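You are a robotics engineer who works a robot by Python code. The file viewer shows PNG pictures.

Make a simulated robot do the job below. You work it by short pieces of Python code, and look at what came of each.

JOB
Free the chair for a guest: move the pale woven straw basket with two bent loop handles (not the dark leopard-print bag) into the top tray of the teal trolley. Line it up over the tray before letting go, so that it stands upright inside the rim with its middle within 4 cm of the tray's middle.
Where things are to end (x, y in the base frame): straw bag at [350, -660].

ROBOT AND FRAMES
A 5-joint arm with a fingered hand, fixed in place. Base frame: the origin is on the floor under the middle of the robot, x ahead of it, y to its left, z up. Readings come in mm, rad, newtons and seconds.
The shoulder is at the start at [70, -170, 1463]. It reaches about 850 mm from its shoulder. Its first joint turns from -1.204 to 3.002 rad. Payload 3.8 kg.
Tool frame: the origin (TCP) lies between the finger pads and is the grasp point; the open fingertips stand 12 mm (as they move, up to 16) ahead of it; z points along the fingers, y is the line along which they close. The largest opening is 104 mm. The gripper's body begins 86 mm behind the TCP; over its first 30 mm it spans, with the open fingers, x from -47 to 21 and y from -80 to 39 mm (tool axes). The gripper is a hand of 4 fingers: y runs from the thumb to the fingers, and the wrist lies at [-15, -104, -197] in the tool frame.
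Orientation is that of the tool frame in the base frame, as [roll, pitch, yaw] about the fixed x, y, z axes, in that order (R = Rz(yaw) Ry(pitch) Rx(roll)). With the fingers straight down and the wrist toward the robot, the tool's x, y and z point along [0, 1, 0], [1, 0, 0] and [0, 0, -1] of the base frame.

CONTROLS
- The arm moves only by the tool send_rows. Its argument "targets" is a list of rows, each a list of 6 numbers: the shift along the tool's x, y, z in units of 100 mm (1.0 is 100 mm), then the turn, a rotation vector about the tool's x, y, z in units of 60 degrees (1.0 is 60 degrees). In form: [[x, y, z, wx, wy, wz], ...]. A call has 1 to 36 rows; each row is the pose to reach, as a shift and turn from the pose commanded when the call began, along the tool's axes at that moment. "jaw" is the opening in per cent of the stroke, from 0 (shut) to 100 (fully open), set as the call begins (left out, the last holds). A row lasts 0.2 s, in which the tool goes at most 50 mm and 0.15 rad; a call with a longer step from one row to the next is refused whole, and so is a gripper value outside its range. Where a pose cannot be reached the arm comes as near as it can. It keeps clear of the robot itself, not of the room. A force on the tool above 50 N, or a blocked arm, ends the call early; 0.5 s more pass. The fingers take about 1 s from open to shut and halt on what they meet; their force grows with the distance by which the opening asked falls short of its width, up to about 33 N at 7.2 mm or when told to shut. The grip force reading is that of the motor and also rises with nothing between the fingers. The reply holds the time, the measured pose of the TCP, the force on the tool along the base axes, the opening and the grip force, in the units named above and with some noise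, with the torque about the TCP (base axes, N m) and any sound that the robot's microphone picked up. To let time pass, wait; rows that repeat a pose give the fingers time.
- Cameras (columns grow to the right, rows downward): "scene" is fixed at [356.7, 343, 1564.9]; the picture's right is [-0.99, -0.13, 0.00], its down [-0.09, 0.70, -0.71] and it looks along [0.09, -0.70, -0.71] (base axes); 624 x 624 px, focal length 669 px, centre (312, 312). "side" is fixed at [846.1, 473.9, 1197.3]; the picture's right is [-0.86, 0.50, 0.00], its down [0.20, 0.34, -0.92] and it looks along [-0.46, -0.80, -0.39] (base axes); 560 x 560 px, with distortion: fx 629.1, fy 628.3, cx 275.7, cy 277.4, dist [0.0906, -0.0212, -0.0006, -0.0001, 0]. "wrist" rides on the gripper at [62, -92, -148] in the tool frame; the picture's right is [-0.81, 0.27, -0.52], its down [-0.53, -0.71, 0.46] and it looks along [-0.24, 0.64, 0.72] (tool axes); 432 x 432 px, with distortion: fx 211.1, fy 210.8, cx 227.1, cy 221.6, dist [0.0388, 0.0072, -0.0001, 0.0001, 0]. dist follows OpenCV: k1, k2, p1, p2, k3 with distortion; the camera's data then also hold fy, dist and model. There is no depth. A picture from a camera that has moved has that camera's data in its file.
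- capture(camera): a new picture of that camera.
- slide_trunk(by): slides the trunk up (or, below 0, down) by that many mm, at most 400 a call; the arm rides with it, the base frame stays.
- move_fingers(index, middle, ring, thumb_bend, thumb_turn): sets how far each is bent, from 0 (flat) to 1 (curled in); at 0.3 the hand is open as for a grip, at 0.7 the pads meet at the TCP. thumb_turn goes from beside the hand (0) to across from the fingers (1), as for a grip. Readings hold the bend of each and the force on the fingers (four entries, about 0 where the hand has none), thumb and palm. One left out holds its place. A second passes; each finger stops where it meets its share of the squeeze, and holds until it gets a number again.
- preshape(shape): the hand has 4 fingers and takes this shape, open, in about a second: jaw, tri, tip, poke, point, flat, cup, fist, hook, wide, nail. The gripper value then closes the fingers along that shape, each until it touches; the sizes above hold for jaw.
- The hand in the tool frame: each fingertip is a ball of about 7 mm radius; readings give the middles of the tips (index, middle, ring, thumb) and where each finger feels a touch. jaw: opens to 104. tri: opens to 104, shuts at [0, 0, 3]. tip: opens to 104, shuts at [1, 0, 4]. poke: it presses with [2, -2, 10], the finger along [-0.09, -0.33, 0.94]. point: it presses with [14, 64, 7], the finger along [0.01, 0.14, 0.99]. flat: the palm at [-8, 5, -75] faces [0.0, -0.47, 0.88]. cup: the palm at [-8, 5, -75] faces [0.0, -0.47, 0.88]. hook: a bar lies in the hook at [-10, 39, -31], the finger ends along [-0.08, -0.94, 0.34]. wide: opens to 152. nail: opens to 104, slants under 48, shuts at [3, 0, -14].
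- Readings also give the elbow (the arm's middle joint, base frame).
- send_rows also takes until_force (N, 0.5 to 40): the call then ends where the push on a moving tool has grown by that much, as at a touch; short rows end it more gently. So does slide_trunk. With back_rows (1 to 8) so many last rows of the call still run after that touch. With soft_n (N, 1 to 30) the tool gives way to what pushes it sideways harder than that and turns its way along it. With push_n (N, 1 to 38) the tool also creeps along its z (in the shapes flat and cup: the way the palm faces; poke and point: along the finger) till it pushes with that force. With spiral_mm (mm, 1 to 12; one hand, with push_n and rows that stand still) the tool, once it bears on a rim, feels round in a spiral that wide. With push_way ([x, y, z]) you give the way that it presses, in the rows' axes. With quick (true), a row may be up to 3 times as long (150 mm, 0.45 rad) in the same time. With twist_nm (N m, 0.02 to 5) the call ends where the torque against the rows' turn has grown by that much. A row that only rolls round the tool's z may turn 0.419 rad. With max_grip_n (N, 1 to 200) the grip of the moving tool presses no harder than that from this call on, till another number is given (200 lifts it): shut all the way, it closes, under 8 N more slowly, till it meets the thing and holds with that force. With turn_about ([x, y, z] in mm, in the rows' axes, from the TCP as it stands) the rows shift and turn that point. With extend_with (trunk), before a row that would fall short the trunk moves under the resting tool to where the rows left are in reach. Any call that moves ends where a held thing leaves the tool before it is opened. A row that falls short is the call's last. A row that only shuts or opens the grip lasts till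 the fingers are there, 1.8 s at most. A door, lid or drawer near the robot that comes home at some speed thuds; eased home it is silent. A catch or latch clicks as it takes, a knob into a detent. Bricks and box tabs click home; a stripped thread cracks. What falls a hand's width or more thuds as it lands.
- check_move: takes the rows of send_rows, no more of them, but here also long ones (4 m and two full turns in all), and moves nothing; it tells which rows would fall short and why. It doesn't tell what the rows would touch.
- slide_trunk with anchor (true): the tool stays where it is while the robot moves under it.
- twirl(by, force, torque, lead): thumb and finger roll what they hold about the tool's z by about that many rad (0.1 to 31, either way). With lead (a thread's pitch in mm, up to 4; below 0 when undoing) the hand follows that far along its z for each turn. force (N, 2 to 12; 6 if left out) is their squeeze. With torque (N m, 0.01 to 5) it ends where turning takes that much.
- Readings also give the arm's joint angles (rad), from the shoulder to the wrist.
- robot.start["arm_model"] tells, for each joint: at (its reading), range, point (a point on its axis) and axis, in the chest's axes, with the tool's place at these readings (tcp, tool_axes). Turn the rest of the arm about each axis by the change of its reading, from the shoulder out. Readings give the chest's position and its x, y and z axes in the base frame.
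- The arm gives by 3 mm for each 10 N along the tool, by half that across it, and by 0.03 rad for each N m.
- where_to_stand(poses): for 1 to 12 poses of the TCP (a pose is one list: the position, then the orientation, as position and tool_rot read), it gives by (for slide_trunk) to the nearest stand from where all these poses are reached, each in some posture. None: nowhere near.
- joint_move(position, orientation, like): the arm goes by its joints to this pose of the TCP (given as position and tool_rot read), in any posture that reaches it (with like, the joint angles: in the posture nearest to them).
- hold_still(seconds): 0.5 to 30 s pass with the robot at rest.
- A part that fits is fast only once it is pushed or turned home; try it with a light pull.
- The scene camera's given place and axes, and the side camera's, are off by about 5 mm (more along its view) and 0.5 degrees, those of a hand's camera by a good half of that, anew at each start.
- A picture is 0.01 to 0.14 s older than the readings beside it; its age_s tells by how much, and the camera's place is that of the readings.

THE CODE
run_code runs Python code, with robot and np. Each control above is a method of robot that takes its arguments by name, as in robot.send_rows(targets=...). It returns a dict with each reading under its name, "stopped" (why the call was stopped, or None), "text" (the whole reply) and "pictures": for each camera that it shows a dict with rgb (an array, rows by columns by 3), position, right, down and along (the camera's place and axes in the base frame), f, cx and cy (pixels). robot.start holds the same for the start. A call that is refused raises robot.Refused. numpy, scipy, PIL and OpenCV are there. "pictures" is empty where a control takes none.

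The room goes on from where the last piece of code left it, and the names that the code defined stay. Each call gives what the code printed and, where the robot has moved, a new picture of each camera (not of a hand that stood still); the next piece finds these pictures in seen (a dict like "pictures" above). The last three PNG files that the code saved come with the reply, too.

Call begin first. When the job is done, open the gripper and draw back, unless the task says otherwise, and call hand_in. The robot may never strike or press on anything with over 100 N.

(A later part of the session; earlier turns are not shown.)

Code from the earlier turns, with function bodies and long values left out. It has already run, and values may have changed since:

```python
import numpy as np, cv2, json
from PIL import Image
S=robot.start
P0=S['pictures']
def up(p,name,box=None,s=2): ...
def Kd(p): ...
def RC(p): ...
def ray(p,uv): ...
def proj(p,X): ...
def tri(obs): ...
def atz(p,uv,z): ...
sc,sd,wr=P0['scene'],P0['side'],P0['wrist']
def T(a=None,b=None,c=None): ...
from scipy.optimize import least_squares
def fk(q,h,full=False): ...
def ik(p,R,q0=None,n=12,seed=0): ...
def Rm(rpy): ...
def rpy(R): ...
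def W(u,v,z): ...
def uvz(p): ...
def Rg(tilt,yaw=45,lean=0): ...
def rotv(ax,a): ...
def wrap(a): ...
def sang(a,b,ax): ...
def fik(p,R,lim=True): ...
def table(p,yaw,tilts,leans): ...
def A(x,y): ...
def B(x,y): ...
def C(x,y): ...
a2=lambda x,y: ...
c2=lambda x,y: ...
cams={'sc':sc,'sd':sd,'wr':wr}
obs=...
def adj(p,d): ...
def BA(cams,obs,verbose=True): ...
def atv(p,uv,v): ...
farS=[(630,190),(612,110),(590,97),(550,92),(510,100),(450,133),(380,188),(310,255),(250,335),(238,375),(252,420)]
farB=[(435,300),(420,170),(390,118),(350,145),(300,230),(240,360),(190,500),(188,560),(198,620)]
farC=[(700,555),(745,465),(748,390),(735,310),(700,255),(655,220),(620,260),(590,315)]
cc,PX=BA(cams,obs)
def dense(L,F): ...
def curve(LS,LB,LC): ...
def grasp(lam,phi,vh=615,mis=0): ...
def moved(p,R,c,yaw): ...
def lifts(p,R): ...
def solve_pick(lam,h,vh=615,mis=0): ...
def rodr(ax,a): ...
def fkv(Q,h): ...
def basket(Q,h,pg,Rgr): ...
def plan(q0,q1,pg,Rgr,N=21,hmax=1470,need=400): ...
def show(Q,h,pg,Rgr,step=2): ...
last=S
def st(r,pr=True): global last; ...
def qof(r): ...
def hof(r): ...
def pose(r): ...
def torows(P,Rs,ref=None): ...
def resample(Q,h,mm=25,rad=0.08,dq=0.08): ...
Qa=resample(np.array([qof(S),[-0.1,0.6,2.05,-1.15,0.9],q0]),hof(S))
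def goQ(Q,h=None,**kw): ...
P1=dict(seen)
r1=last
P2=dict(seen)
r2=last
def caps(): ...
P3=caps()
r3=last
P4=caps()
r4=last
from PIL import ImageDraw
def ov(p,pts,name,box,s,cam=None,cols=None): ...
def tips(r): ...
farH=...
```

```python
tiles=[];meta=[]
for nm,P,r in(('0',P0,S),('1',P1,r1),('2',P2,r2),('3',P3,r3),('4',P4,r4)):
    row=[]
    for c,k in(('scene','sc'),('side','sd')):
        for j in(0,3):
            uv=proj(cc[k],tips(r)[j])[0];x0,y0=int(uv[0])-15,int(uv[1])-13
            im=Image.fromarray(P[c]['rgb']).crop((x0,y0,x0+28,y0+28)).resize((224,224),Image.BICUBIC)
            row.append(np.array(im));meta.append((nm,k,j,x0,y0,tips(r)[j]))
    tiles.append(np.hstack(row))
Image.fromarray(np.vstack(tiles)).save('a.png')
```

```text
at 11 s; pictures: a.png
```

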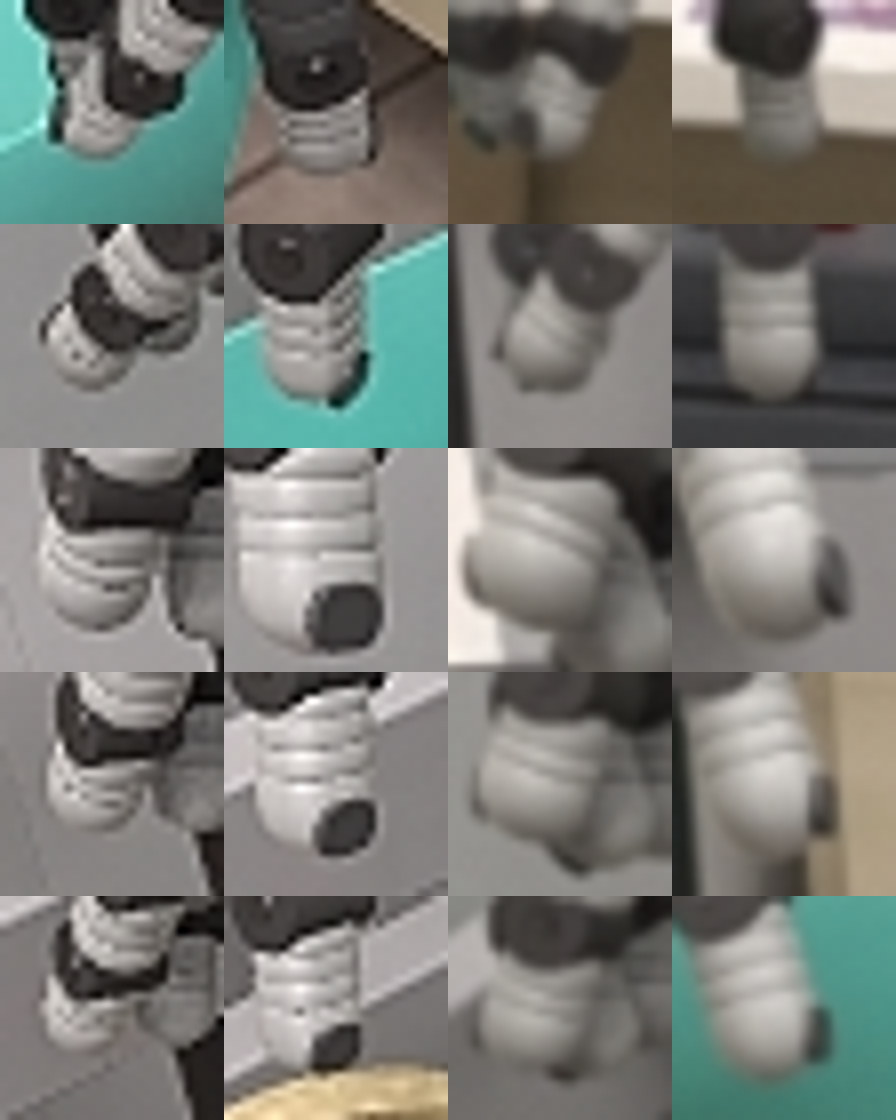

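```python
tipx=[(100,122),(325,130),(556,122),(783,126),
(92,350),(314,354),(550,348),(772,354),
(98,578),(304,585),(537,570),(772,578),
(95,785),(310,800),(532,790),(767,805),
(88,1008),(307,1025),(530,1023),(768,1035)]
kn=[]
for (nm,k,j,x0,y0,X),(x,y) in zip(meta,tipx):
    kn.append((k,X,np.array([x0+(x%224)/8-.5,y0+(y%224)/8-.5])))
D6=lambda x,y:np.array([130+x/6-.5,180+y/6-.5])
kn+= [('w4',tips(r4)[0],D6(634,186)),('w4',tips(r4)[1],D6(714,240)),('w4',tips(r4)[3],D6(430,922))]
cams.update(w1=P1['wrist'],w3=P3['wrist'],w4=P4['wrist'])
E=lambda x,y:np.array([220+x/3.5-.5,140+y/3.5-.5]);G=lambda x,y:np.array([80+x/4.5-.5,170+y/4.5-.5])
obs['postN'].update(sc=E(385,655),sd=G(678,491),w1=c2(445,1045),w3=c2(1013,1048))
obs['postF'].update(sc=E(681,92),sd=G(477,131),w1=c2(942,1027))
obs['postR']={'sc':E(1014,302),'sd':G(948,168)}
obs['chairP'].update(w1=c2(438,655))
obs['chairP2']={'wr':c2(567,142),'w1':c2(87,391),'w3':c2(359,494),'w4':c2(311,344)}
obs['fL'].update(w3=c2(424,781),w4=D6(205,692))
obs['fR'].update(w1=c2(133,810),w3=c2(575,838),w4=D6(655,868))
obs['seatB']={'wr':c2(513,573),'w1':c2(314,877),'w3':c2(673,802),'w4':c2(708,781)}
obs['seatA']={'sc':a2(62,1087),'w3':c2(396,695),'w4':c2(383,656)}
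obs['frameL']={'sc':a2(58,260),'wr':c2(913,331),'w1':c2(591,425),'w3':c2(820,252),'w4':c2(903,87)}
def adjw(p,d):
    q=dict(p);M0=RC(p);q['position']=np.array(p['position'])+M0.T@d[:3];q['right'],q['down'],q['along']=rotv(d[3:],1)@M0;return q
def BA2():
    names=list(obs);X0=np.array([tri([(cams[c],uv) for c,uv in obs[n].items()])[0] for n in names]);k=np.array([1,1,1,.001,.001,.001])
    def f(x):
        r=[];cc={'sc':adj(sc,x[:6]*k),'sd':adj(sd,x[6:12]*k)}
        for c in cams:
            if c[0]=='w': cc[c]=adjw(cams[c],x[12:18]*k)
        r+=list(x[:18]/np.r_[5,5,5,8,8,8,5,5,5,8,8,8,3,3,3,5,5,5])
        for n,P in zip(names,x[18:].reshape(-1,3)):
            for c,uv in obs[n].items(): r+=list((proj(cc[c],P)[0]-uv)/0.7)
        for c,P,uv in kn: r+=list((proj(cc[c],P)[0]-uv)/1.0)
        f.cc=cc;return np.array(r)
    r=least_squares(f,np.r_[np.zeros(18),X0.ravel()],loss='soft_l1');f(r.x);X=r.x[18:].reshape(-1,3)
    print(r.x[:18].reshape(-1,6).round(1))
    for n,P in zip(names,X): print(n,P.round(0),uvz(P),[round(float(np.linalg.norm(proj(f.cc[c],P)[0]-uv)),1) for c,uv in obs[n].items()])
    print([round(float(np.linalg.norm(proj(f.cc[c],P)[0]-uv)),1) for c,P,uv in kn])
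    return f.cc,dict(zip(names,X)),r.x[12:18]*k
cc,PX,dW=BA2()
curve(farS,farB,farC)
print('postL',uvz(atz(cc['sc'],E(76,372),PX['postN'][2])))
```

```text
[[ -1.1 -11.5  -3.1  -4.3   7.9  -1.7]
 [ -0.3   0.    2.7  -1.3   2.1  -0.9]
 [  0.8   2.5  -2.6   3.8   0.8   3.5]]
postN [ 416. -418.  780.] [ -1.4 590.3 779.6] [0.3, 0.3, 0.6, 1.0, 0.3]
postF [ 291. -911.  782.] [-438.8  849.7  781.8] [0.3, 0.4, 0.4, 0.2]
chairP [ 646. -422.  859.] [158.  755.4 858.9] [0.3, 0.3, 1.4, 0.2]
seatC [ 354. -156.  454.] [140.2 360.6 454.2] [1.7, 0.7, 0.5]
nR [ 514. -134.  672.] [268.2 458.3 671.6] [0.2, 0.2, 1.4]
nL [613. -35. 671.] [408.5 458.1 671.1] [0.1, 0.3, 1.1]
fR [ 625. -245.  677.] [268.6 615.4 676.6] [0.2, 0.7, 0.7, 0.8, 0.7, 0.5]
fL [ 723. -147.  673.] [407.3 615.7 673. ] [0.4, 0.2, 0.9, 1.0]
frame2 [  545. -1142.   940.] [-421.7 1193.1  939.5] [0.4, 0.4]
desk [  125. -1548.   757.] [-1006.1  1183.2   756.9] [0.5, 0.6]
postR [ 105. -731.  780.] [-442.4  591.3  779.7] [0.0, 0.0]
chairP2 [ 903. -167.  856.] [520.4 756.6 855.8] [1.1, 0.9, 0.7, 0.3]
seatB [ 619. -421.  455.] [140.1 735.4 454.7] [0.8, 0.6, 0.7, 0.4]
seatA [ 897. -141.  460.] [534.8 733.6 460. ] [0.0, 0.5, 0.4]
frameL [ 997. -686.  938.] [ 220.2 1190.3  937.9] [0.4, 0.1, 0.8, 0.6, 0.3]
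[0.6, 0.9, 0.5, 0.2, 0.4, 0.5, 0.3, 0.5, 1.4, 0.6, 0.2, 1.1, 1.4, 0.2, 1.5, 0.0, 1.5, 0.7, 1.4, 1.1, 1.5, 0.8, 2.0]
[267.6 622.7 710.8] 0.6 0.7
[263.6 622.3 735.5] 0.4 0.2
[268.3 622.5 757.4] 0.1 0.1
[281.  619.7 778.8] 0.4 0.1
[295.3 618.  790.6] 0.3 0.0
[306.2 627.1 782.3] 0.2 0.1
[323.3 612.7 799.5] 0.1 0.0
[335.7 612.6 796.8] 0.8 0.1
[347.9 611.7 793.8] 0.6 0.2
[359.8 611.  789.9] 0.5 0.3
[371.2 610.9 784.3] 0.6 0.1
[381.9 613.8 773.6] 0.5 0.1
[392.1 618.3 759.4] 0.0 0.2
[401.2 622.7 741.6] 0.2 0.0
[408.  623.8 723.1] 1.5 0.6
postL [ -1.4 849.7 779.6]
at 11 s; pictures: none, as the robot has not moved
```

```python
def wc(p): return adjw(p,dW)
farH=np.array([W(*x) for x in [(267.6,622.7,710.8),(263.6,622.3,735.5),(268.3,622.5,757.4),(281,619.7,778.8),(295.3,618,790.6),(309,616,796),(323.3,614,798.5),(335.7,613,796.8),(347.9,612,793.8),(359.8,611,789.9),(371.2,611,784.3),(382,614,773.6),(392,618.3,759.4),(401.2,622.7,741.6),(408,623.8,723.1)]])
ov(P4['wrist'],[tips(r4),farH],'c.png',(130,180,290,360),5,wc(P4['wrist']))
st(robot.send_rows(targets=[[0]*6]*3,jaw=12));print(last['fingertips'],last['bend'])
P=caps();ov(P['side'],[tips(last)],'a.png',(70,190,200,320),7,cc['sd']);ov(P['wrist'],[tips(last)],'b.png',(170,150,350,330),5,wc(P['wrist']))
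st(robot.send_rows(targets=[[0]*6]*3,jaw=70));print(last['fingertips'],last['bend'])
```

```text
t 13.0 stop None p [ 660.7 -209.6  886.7] [319.  615.4 886.7] rpy [-3.058 -0.419  0.784] 
  q [ 0.628  0.134  1.634 -1.585  0.867] h 1164.7 F [-0.3, -0.3, 0.6] T [0.0, -0.01, -0.02] w 11.1 g 0.0
[[5.3, 13.0, 4.3], [-11.1, 12.4, 4.0], [-26.5, 13.9, 0.1], [-0.1, -14.0, 3.0]] [0.65, 0.66, 0.65, 0.66, 1.0]
t 14.4 stop None p [ 660.6 -209.7  886.6] [318.8 615.4 886.6] rpy [-3.058 -0.419  0.784] 
  q [ 0.628  0.134  1.632 -1.585  0.867] h 1164.7 F [0.0, -0.1, -0.3] T [-0.01, 0.02, 0.02] w 74.2 g 0.0
[[5.4, 42.9, 3.8], [-11.1, 43.1, 4.3], [-28.2, 44.1, 0.6], [-0.6, -43.7, 3.3]] [0.42, 0.42, 0.42, 0.42, 0.99]
at 14 s; pictures: scene, wrist, side, c.png, a.png, b.png
```

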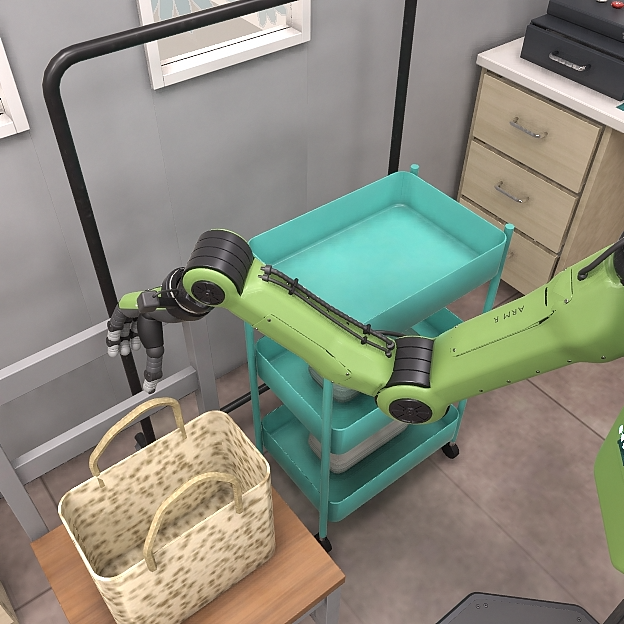

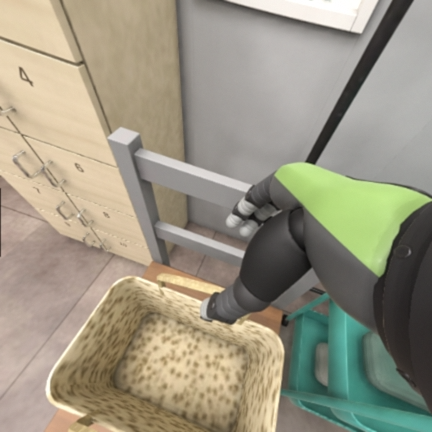

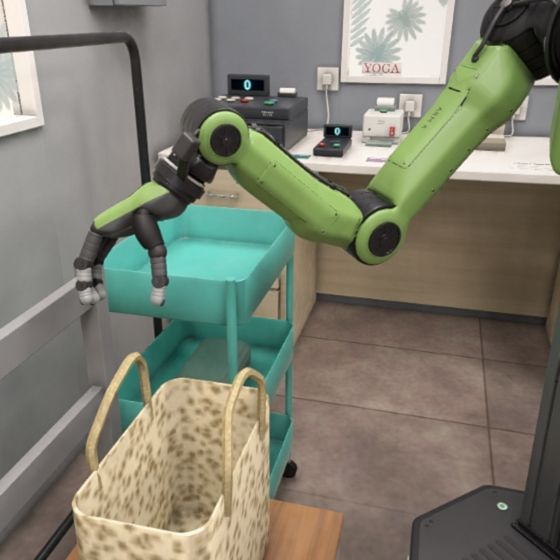

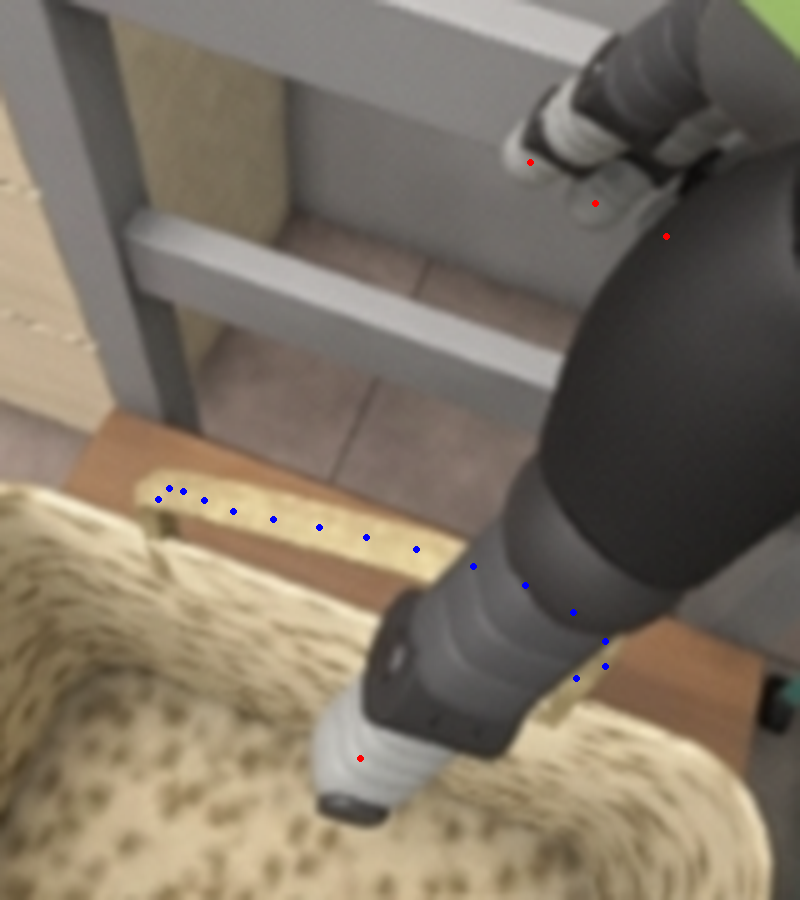

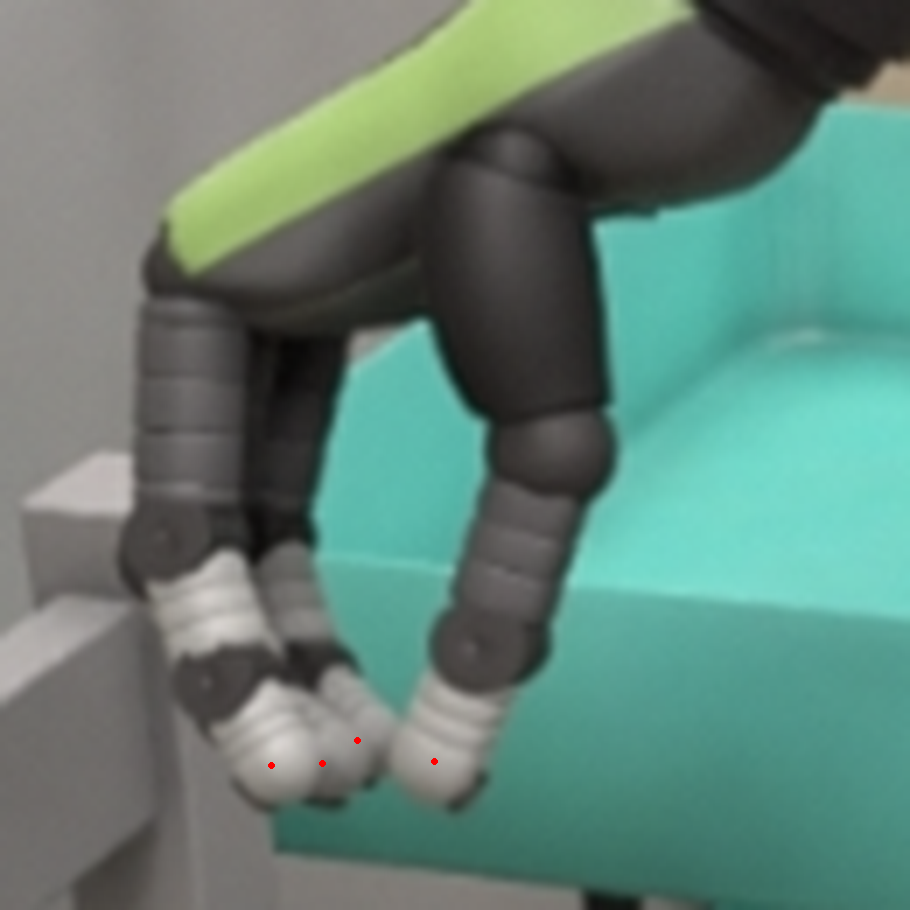

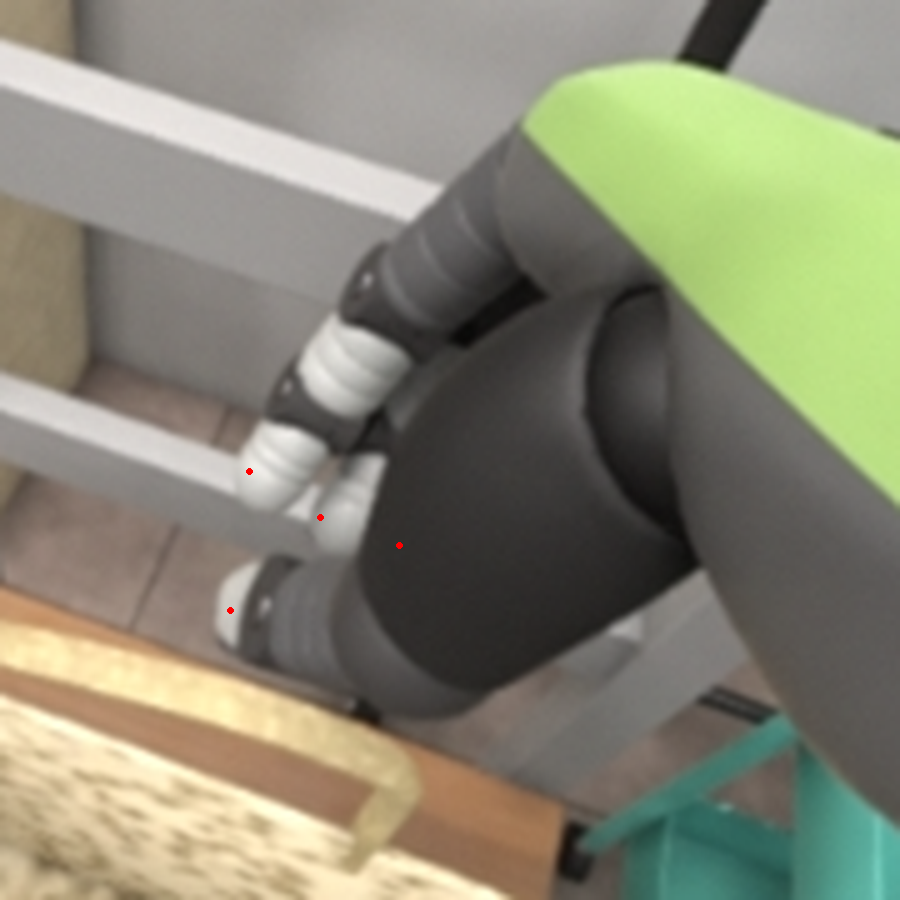

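```python
st(robot.slide_trunk(by=-89,until_force=5))
P=caps();ov(P['side'],[tips(last),farH],'a.png',(70,280,200,420),7,cc['sd']);ov(P['wrist'],[tips(last),farH],'b.png',(140,150,340,350),5,wc(P['wrist']));ov(P['scene'],[tips(last),farH],'c.png',(70,330,220,490),6,cc['sc'])
p,R=pose(last);print(((farH-p)@R).round(1)[3:9])
```

```text
t 20.5 stop None p [ 660.  -210.5  798.9] [317.8 615.5 798.9] rpy [-3.059 -0.42   0.784] 
  q [ 0.63   0.134  1.632 -1.585  0.867] h 1075.1 F [0.1, 0.5, 1.0] T [-0.01, -0.03, 0.01] w 74.2 g 0.1
[[-41.8   4.5   3. ]
 [-24.    2.4  -1.8]
 [ -9.3   0.4  -1. ]
 [  4.8  -1.3   2.7]
 [ 15.4  -1.8   9.4]
 [ 25.4  -2.2  17.1]]
at 21 s; pictures: scene, wrist, side, a.png, b.png, c.png
```

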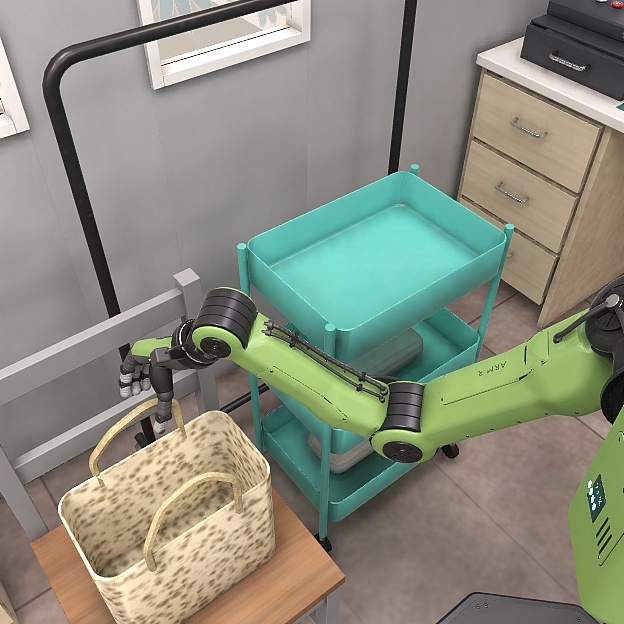

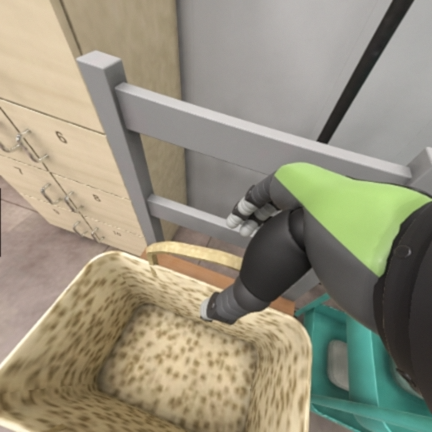

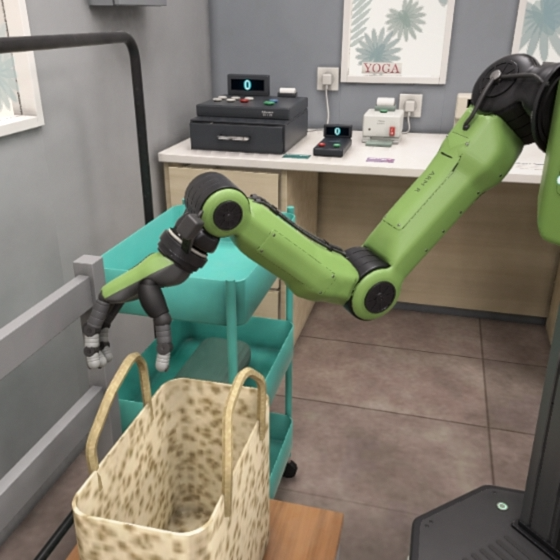

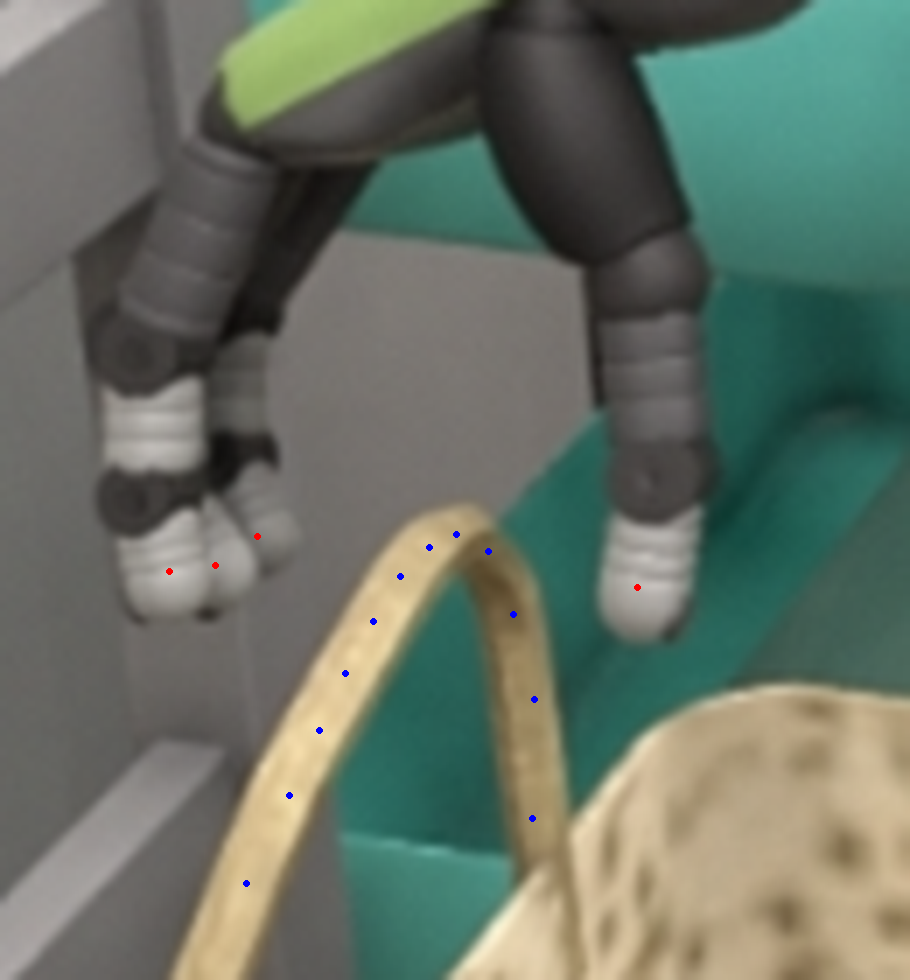

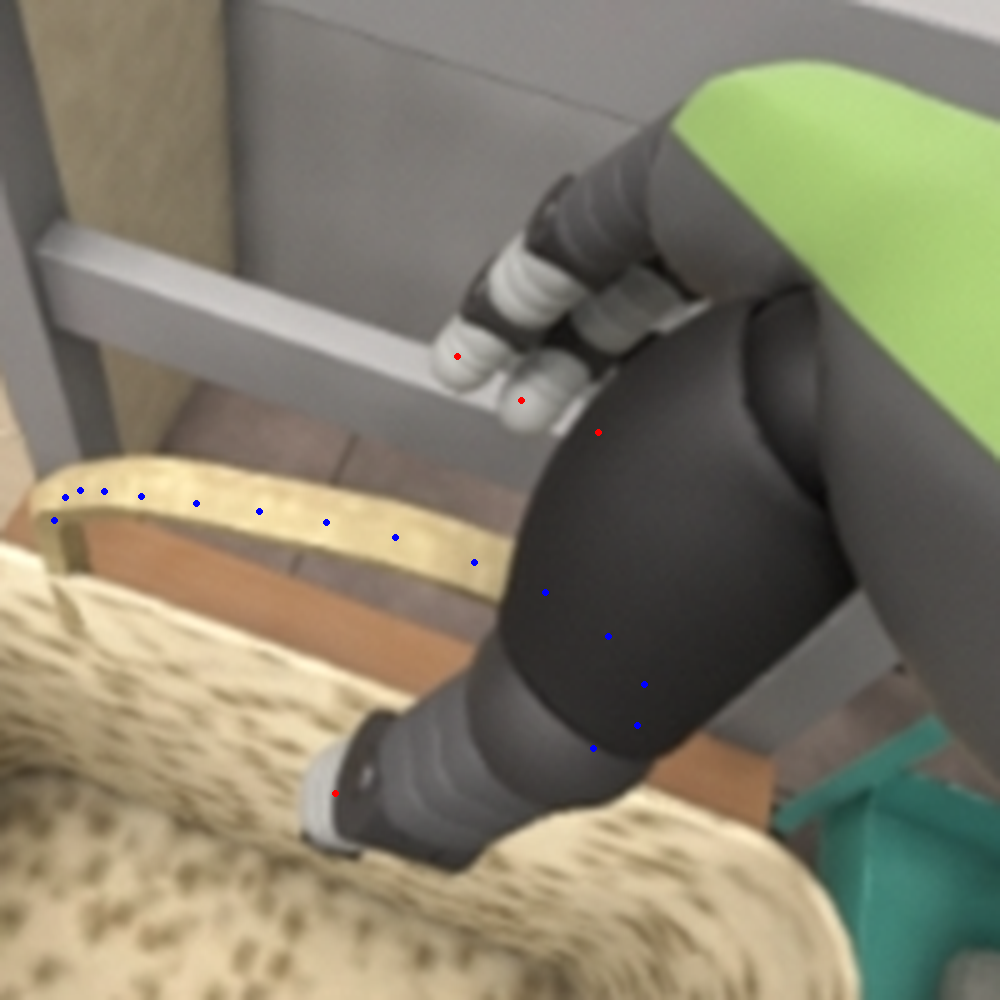

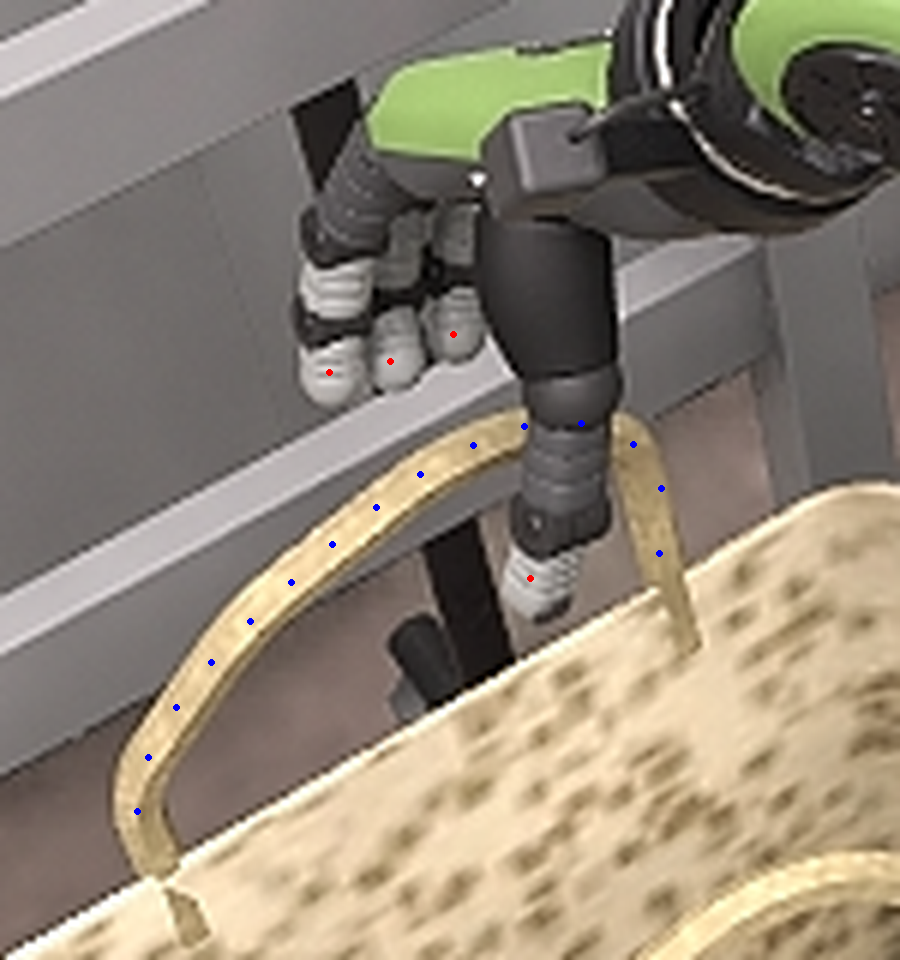

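```python
st(robot.slide_trunk(by=-5))
r=st(robot.hold_still(seconds=1));F0=np.array(r['wrist_force']);T0=np.array(r['wrist_torque'])
st(robot.send_rows(targets=[[0]*6]*3,jaw=25))
st(robot.send_rows(targets=[[0]*6]*6,jaw=0));print(last['text'])
def look(boxes=None):
    P=caps();p=pose(last)[0]
    for c,k,n,s,hw in(('side','sd','a.png',7,60),('scene','sc','c.png',7,60)):
        uv=proj(cc[k],p)[0].astype(int);ov(P[c],[],n,(uv[0]-hw,uv[1]-hw,uv[0]+hw,uv[1]+hw),s,cc[k])
    ov(P['wrist'],[],'b.png',(140,170,320,350),4.5);return P
P5=look()
```

```text
t 21.2 stop None p [ 658.6 -210.3  791.4] [317.  614.4 791.4] rpy [-3.055 -0.419  0.784] 
  q [ 0.623  0.133  1.634 -1.581  0.869] h 1072.1 F [-0.4, -0.6, 0.3] T [-0.01, 0.0, -0.01] w 74.2 g 0.1
t 22.2 stop None p [ 658.8 -210.4  791.5] [317.1 614.6 791.5] rpy [-3.055 -0.419  0.784] 
  q [ 0.625  0.133  1.634 -1.581  0.869] h 1072.1 F [-0.1, -0.8, -0.8] T [0.01, -0.01, -0.01] w 74.2 g 0.0
t 23.8 stop None p [ 658.8 -210.4  791.4] [317.1 614.6 791.4] rpy [-3.055 -0.419  0.784] 
  q [ 0.623  0.133  1.634 -1.581  0.869] h 1072.1 F [0.3, 0.7, 0.1] T [0.0, 0.02, 0.0] w 26.7 g 0.1
t 26.9 stop None p [ 660.4 -209.6  791.6] [318.8 615.2 791.6] rpy [-3.061 -0.421  0.788] 
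  q [ 0.625  0.134  1.634 -1.578  0.867] h 1072.1 F [0.2, 0.5, 0.1] T [-0.04, -0.1, 0.05] w 0.4 g 33.1
time_s: 26.9
position: [660.4, -209.6, 791.6]
tool_rot: [-3.061, -0.421, 0.788]
wrist_force: [0.2, 0.5, 0.1]
mean force: [0.06, 0.09, -0.17]
wrist_torque: [-0.04, -0.1, 0.05]
width: 0.4
grip_force: 33.1
shape: jaw
bend: [0.71, 0.73, 0.68, 0.69, 1.0]
finger forces: [15.9, 0.1, 3.0, 0.0, 29.7, 0.0]
fingertips: [[4.8, 3.8, 2.9], [-10.1, -1.6, 1.1], [-27.4, 12.3, -0.8], [0.7, -2.3, -0.4]]
touch: [[6.8, 3.2, -2.7], -, [-28.6, 9.8, -5.4], [0.6, -0.6, -5.0]]
joint angles: [0.625, 0.134, 0.0, 1.634, 0.0, -1.578, 0.867]
elbow: [294.3, -214.7, 817.2]
joints allow a turn about the tool's z of: [0.0, 0.0]
trunk travel left (down, up): [-522.0, 418.0]
chest position: [1.2, -0.7, 1072.1]
chest axes: [[1.0, 0.0, -0.0005], [0.0, 1.0, 0.0003], [0.0005, -0.0003, 1.0]]
at 27 s; pictures: scene, wrist, side, a.png, c.png, b.png
```

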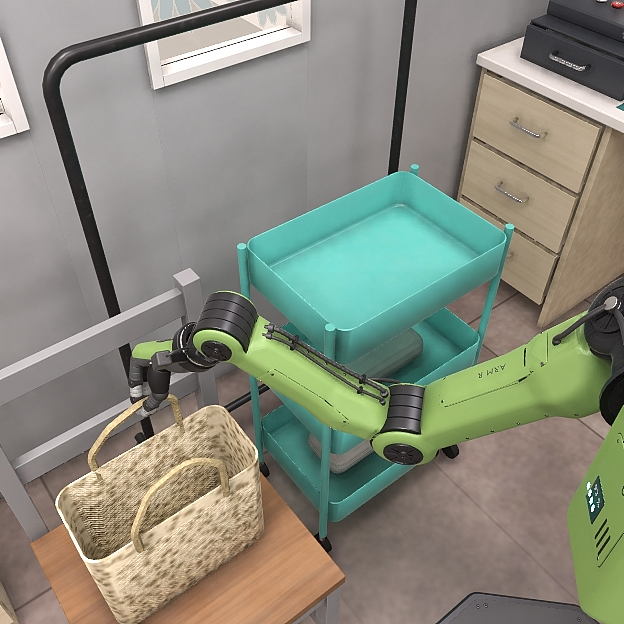

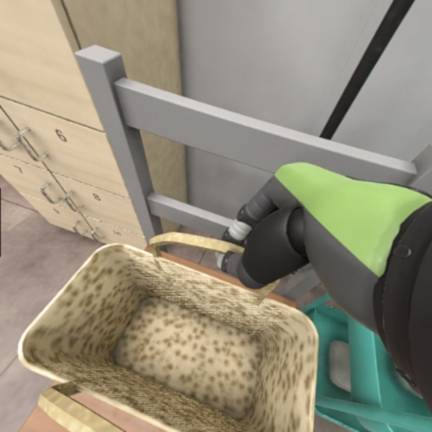

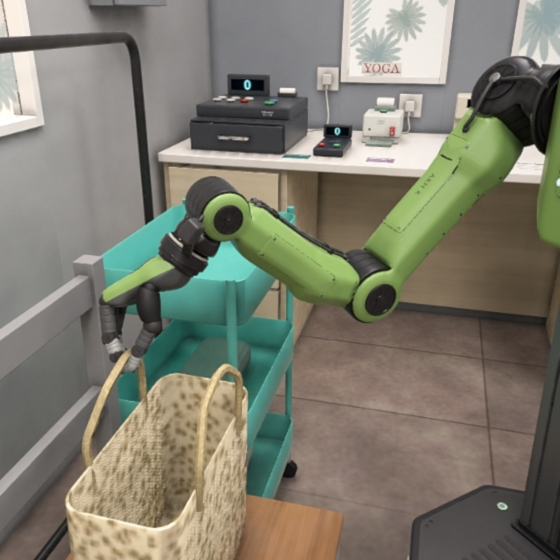

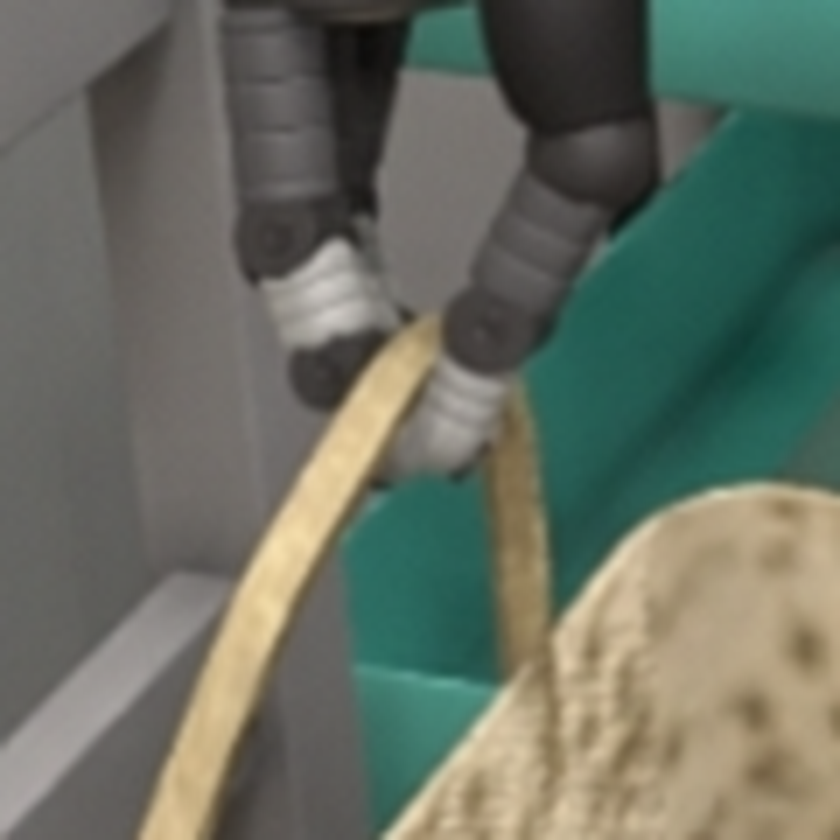

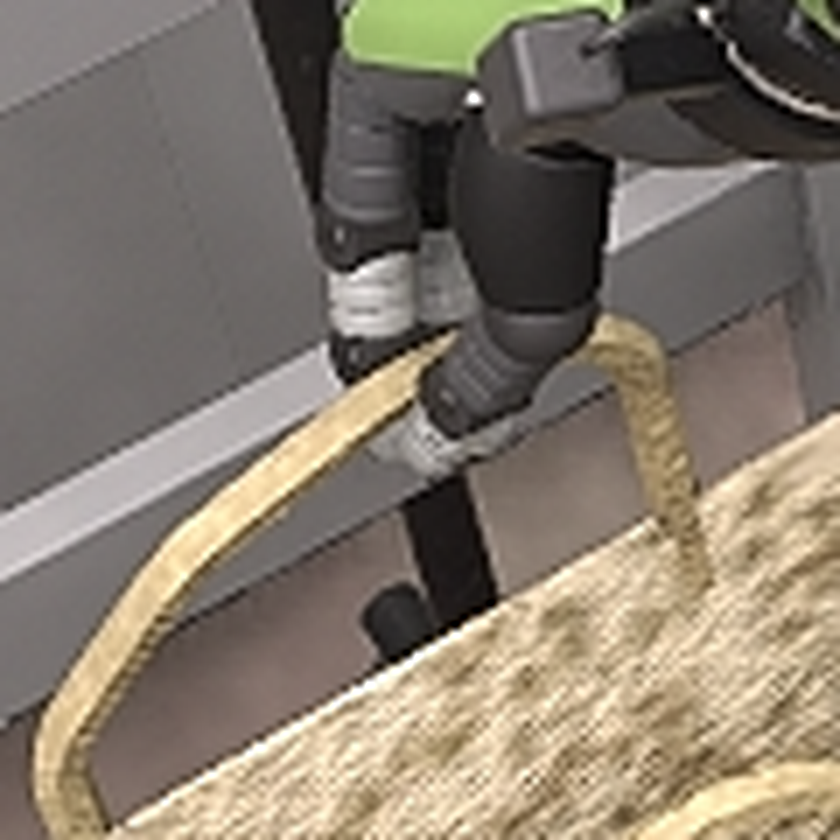

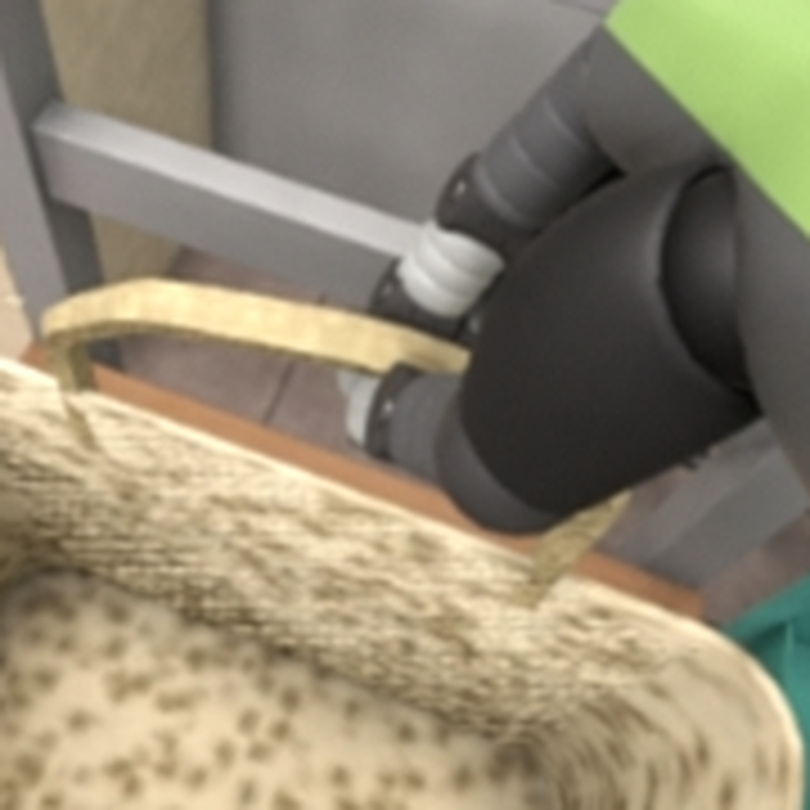

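```python
up(P5['scene'],'a.png',(40,380,300,624),4.5);up(P5['side'],'b.png',(50,330,300,560),4.5);up(P5['wrist'],'c.png',(0,200,340,432),3.3)
```

```text
at 27 s; pictures: a.png, b.png, c.png
```

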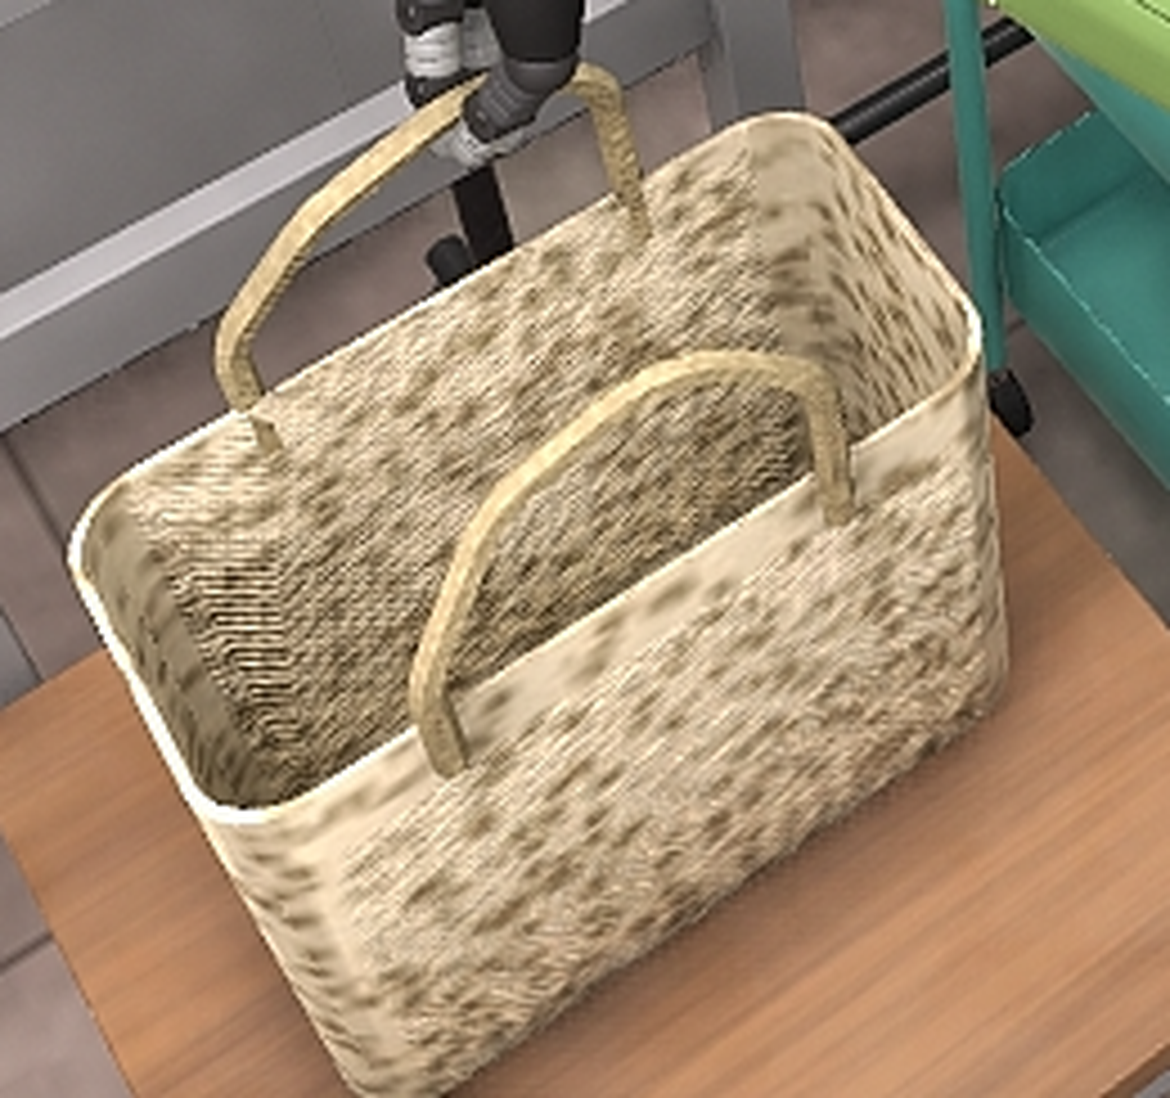

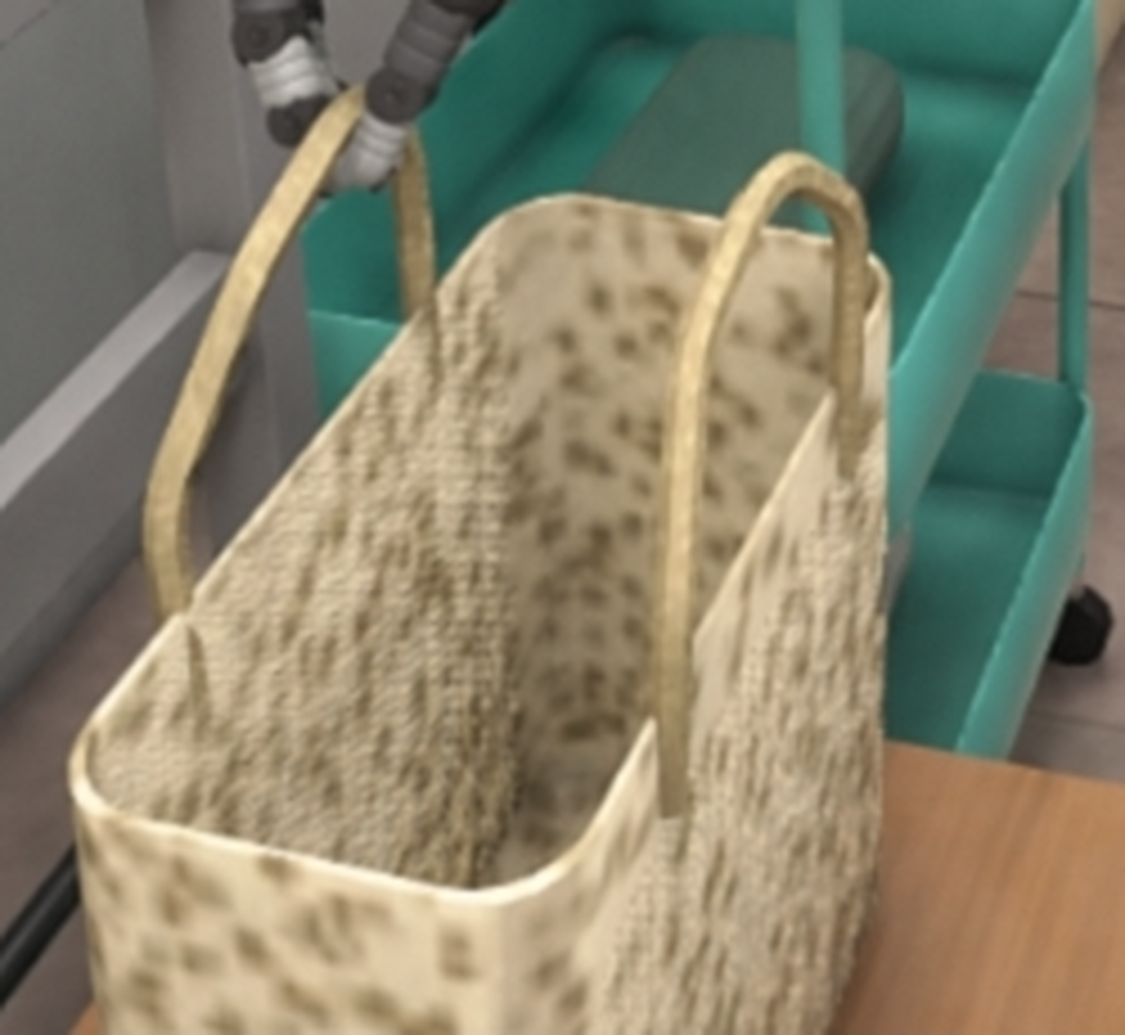

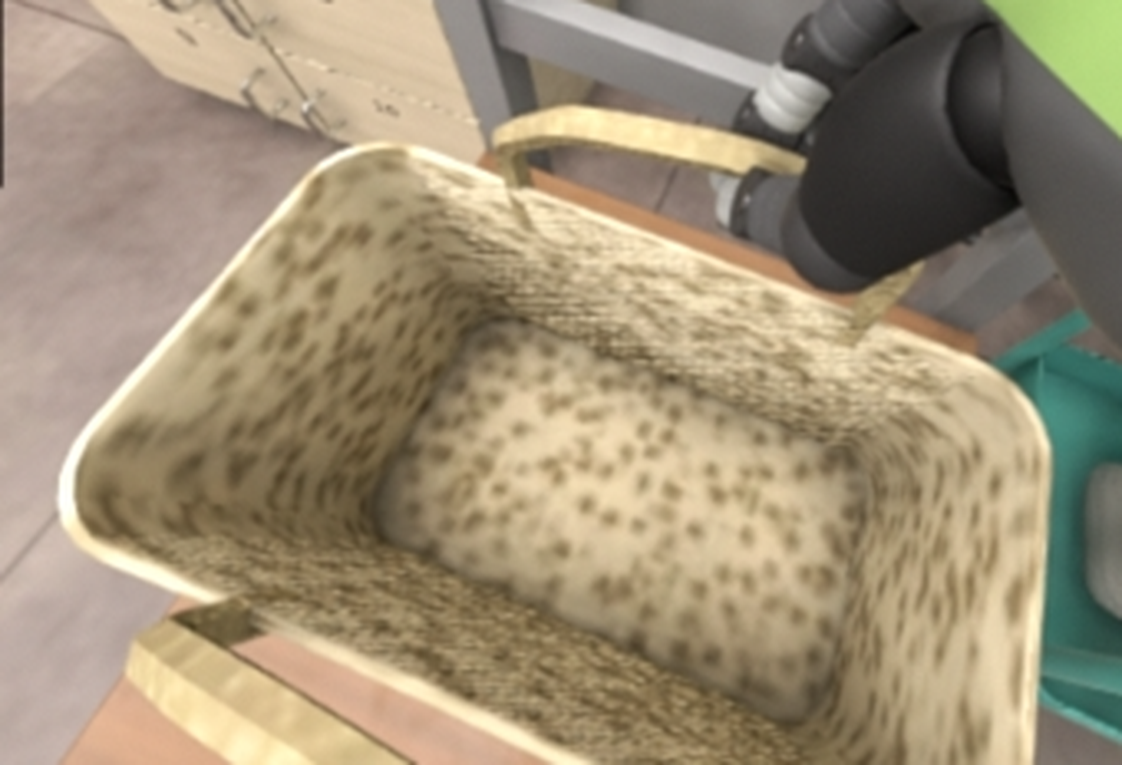

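```python
H=lambda x,y:np.array([x/3.3-.5,200+y/3.3-.5]);w5=wc(P5['wrist'])
for n,o in {'nR':[(cc['sc'],A(840,521)),(cc['sd'],B(845,477))],'nL':[(cc['sc'],A(452,772)),(cc['sd'],B(672,815))],
 'fR':[(cc['sc'],A(641,243)),(cc['sd'],B(440,382)),(w5,H(848,343))],'fL':[(cc['sc'],A(273,456)),(cc['sd'],B(206,715)),(w5,H(528,228))]}.items():
    X,e=tri(o);print(n,uvz(X),e,'was',uvz(PX[n]))
print([uvz(atz(cc['sc'],A(*x),705)) for x in[(75,555),(130,470),(450,285),(780,115),(900,220),(975,335),(640,600),(260,815),(140,690)]])
print([uvz(atz(cc['sc'],A(*x),700)) for x in[(88,580),(140,497),(450,318),(790,142),(930,275),(1030,410),(690,660),(300,897),(165,740)]])
r=st(robot.hold_still(seconds=2));print(r['text'])
```

```text
nR [269.3 491.8 672.5] [0.5, 0.5] was [268.2 458.3 671.6]
nL [410.1 491.6 672.6] [0.5, 0.6] was [408.5 458.1 671.1]
fR [266.2 624.3 679.7] [1.3, 0.8, 1.5] was [268.6 615.4 676.6]
fL [405.5 625.6 672. ] [1.3, 1.5, 0.3] was [407.3 615.7 673. ]
[array([473.1, 610.2, 705. ]), array([447.2, 628.1, 705. ]), array([333.5, 629.4, 705. ]), array([207.9, 623. , 705. ]), array([198.8, 559.7, 705. ]), array([204.4, 506.1, 705. ]), array([340.8, 489.7, 705. ]), array([463.4, 497.2, 705. ]), array([475.4, 555.4, 705. ])]
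[array([473.2, 603. , 700. ]), array([448.4, 620.6, 700. ]), array([338.8, 621.2, 700. ]), array([209.7, 614.3, 700. ]), array([201.5, 537.9, 700. ]), array([204.7, 474.3, 700. ]), array([337.9, 465.7, 700. ]), array([464.8, 470.3, 700. ]), array([475.9, 539. , 700. ])]
t 28.9 stop None p [ 659.4 -209.3  793.7] [318.3 614.3 793.7] rpy [-3.063 -0.421  0.788] 
  q [ 0.627  0.134  1.634 -1.581  0.867] h 1072.2 F [-0.6, -2.1, 0.2] T [-0.01, -0.08, 0.07] w 0.1 g 33.0
time_s: 28.9
position: [659.4, -209.3, 793.7]
tool_rot: [-3.063, -0.421, 0.788]
wrist_force: [-0.6, -2.1, 0.2]
mean force: [-0.24, -0.69, -0.24]
wrist_torque: [-0.01, -0.08, 0.07]
width: 0.1
grip_force: 33.0
shape: jaw
bend: [0.71, 0.73, 0.68, 0.7, 1.0]
finger forces: [17.7, 0.7, 3.2, 0.0, 27.5, 0.1]
fingertips: [[6.2, 2.3, 2.8], [-10.7, -3.1, 1.0], [-25.8, 10.6, -1.3], [-0.1, -3.1, 1.0]]
touch: [[5.4, 2.7, -2.6], [-12.6, 7.6, -10.7], [-28.5, 9.3, -5.4], [0.8, -2.2, -4.6]]
joint angles: [0.627, 0.134, 0.0, 1.634, 0.0, -1.581, 0.867]
elbow: [291.5, -217.2, 819.2]
trunk travel left (down, up): [-522.0, 418.0]
chest position: [0.7, -0.8, 1072.2]
chest axes: [[1.0, -0.0001, 0.0], [0.0001, 1.0, 0.0004], [0.0, -0.0004, 1.0]]
at 29 s; pictures: scene, wrist, side
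```

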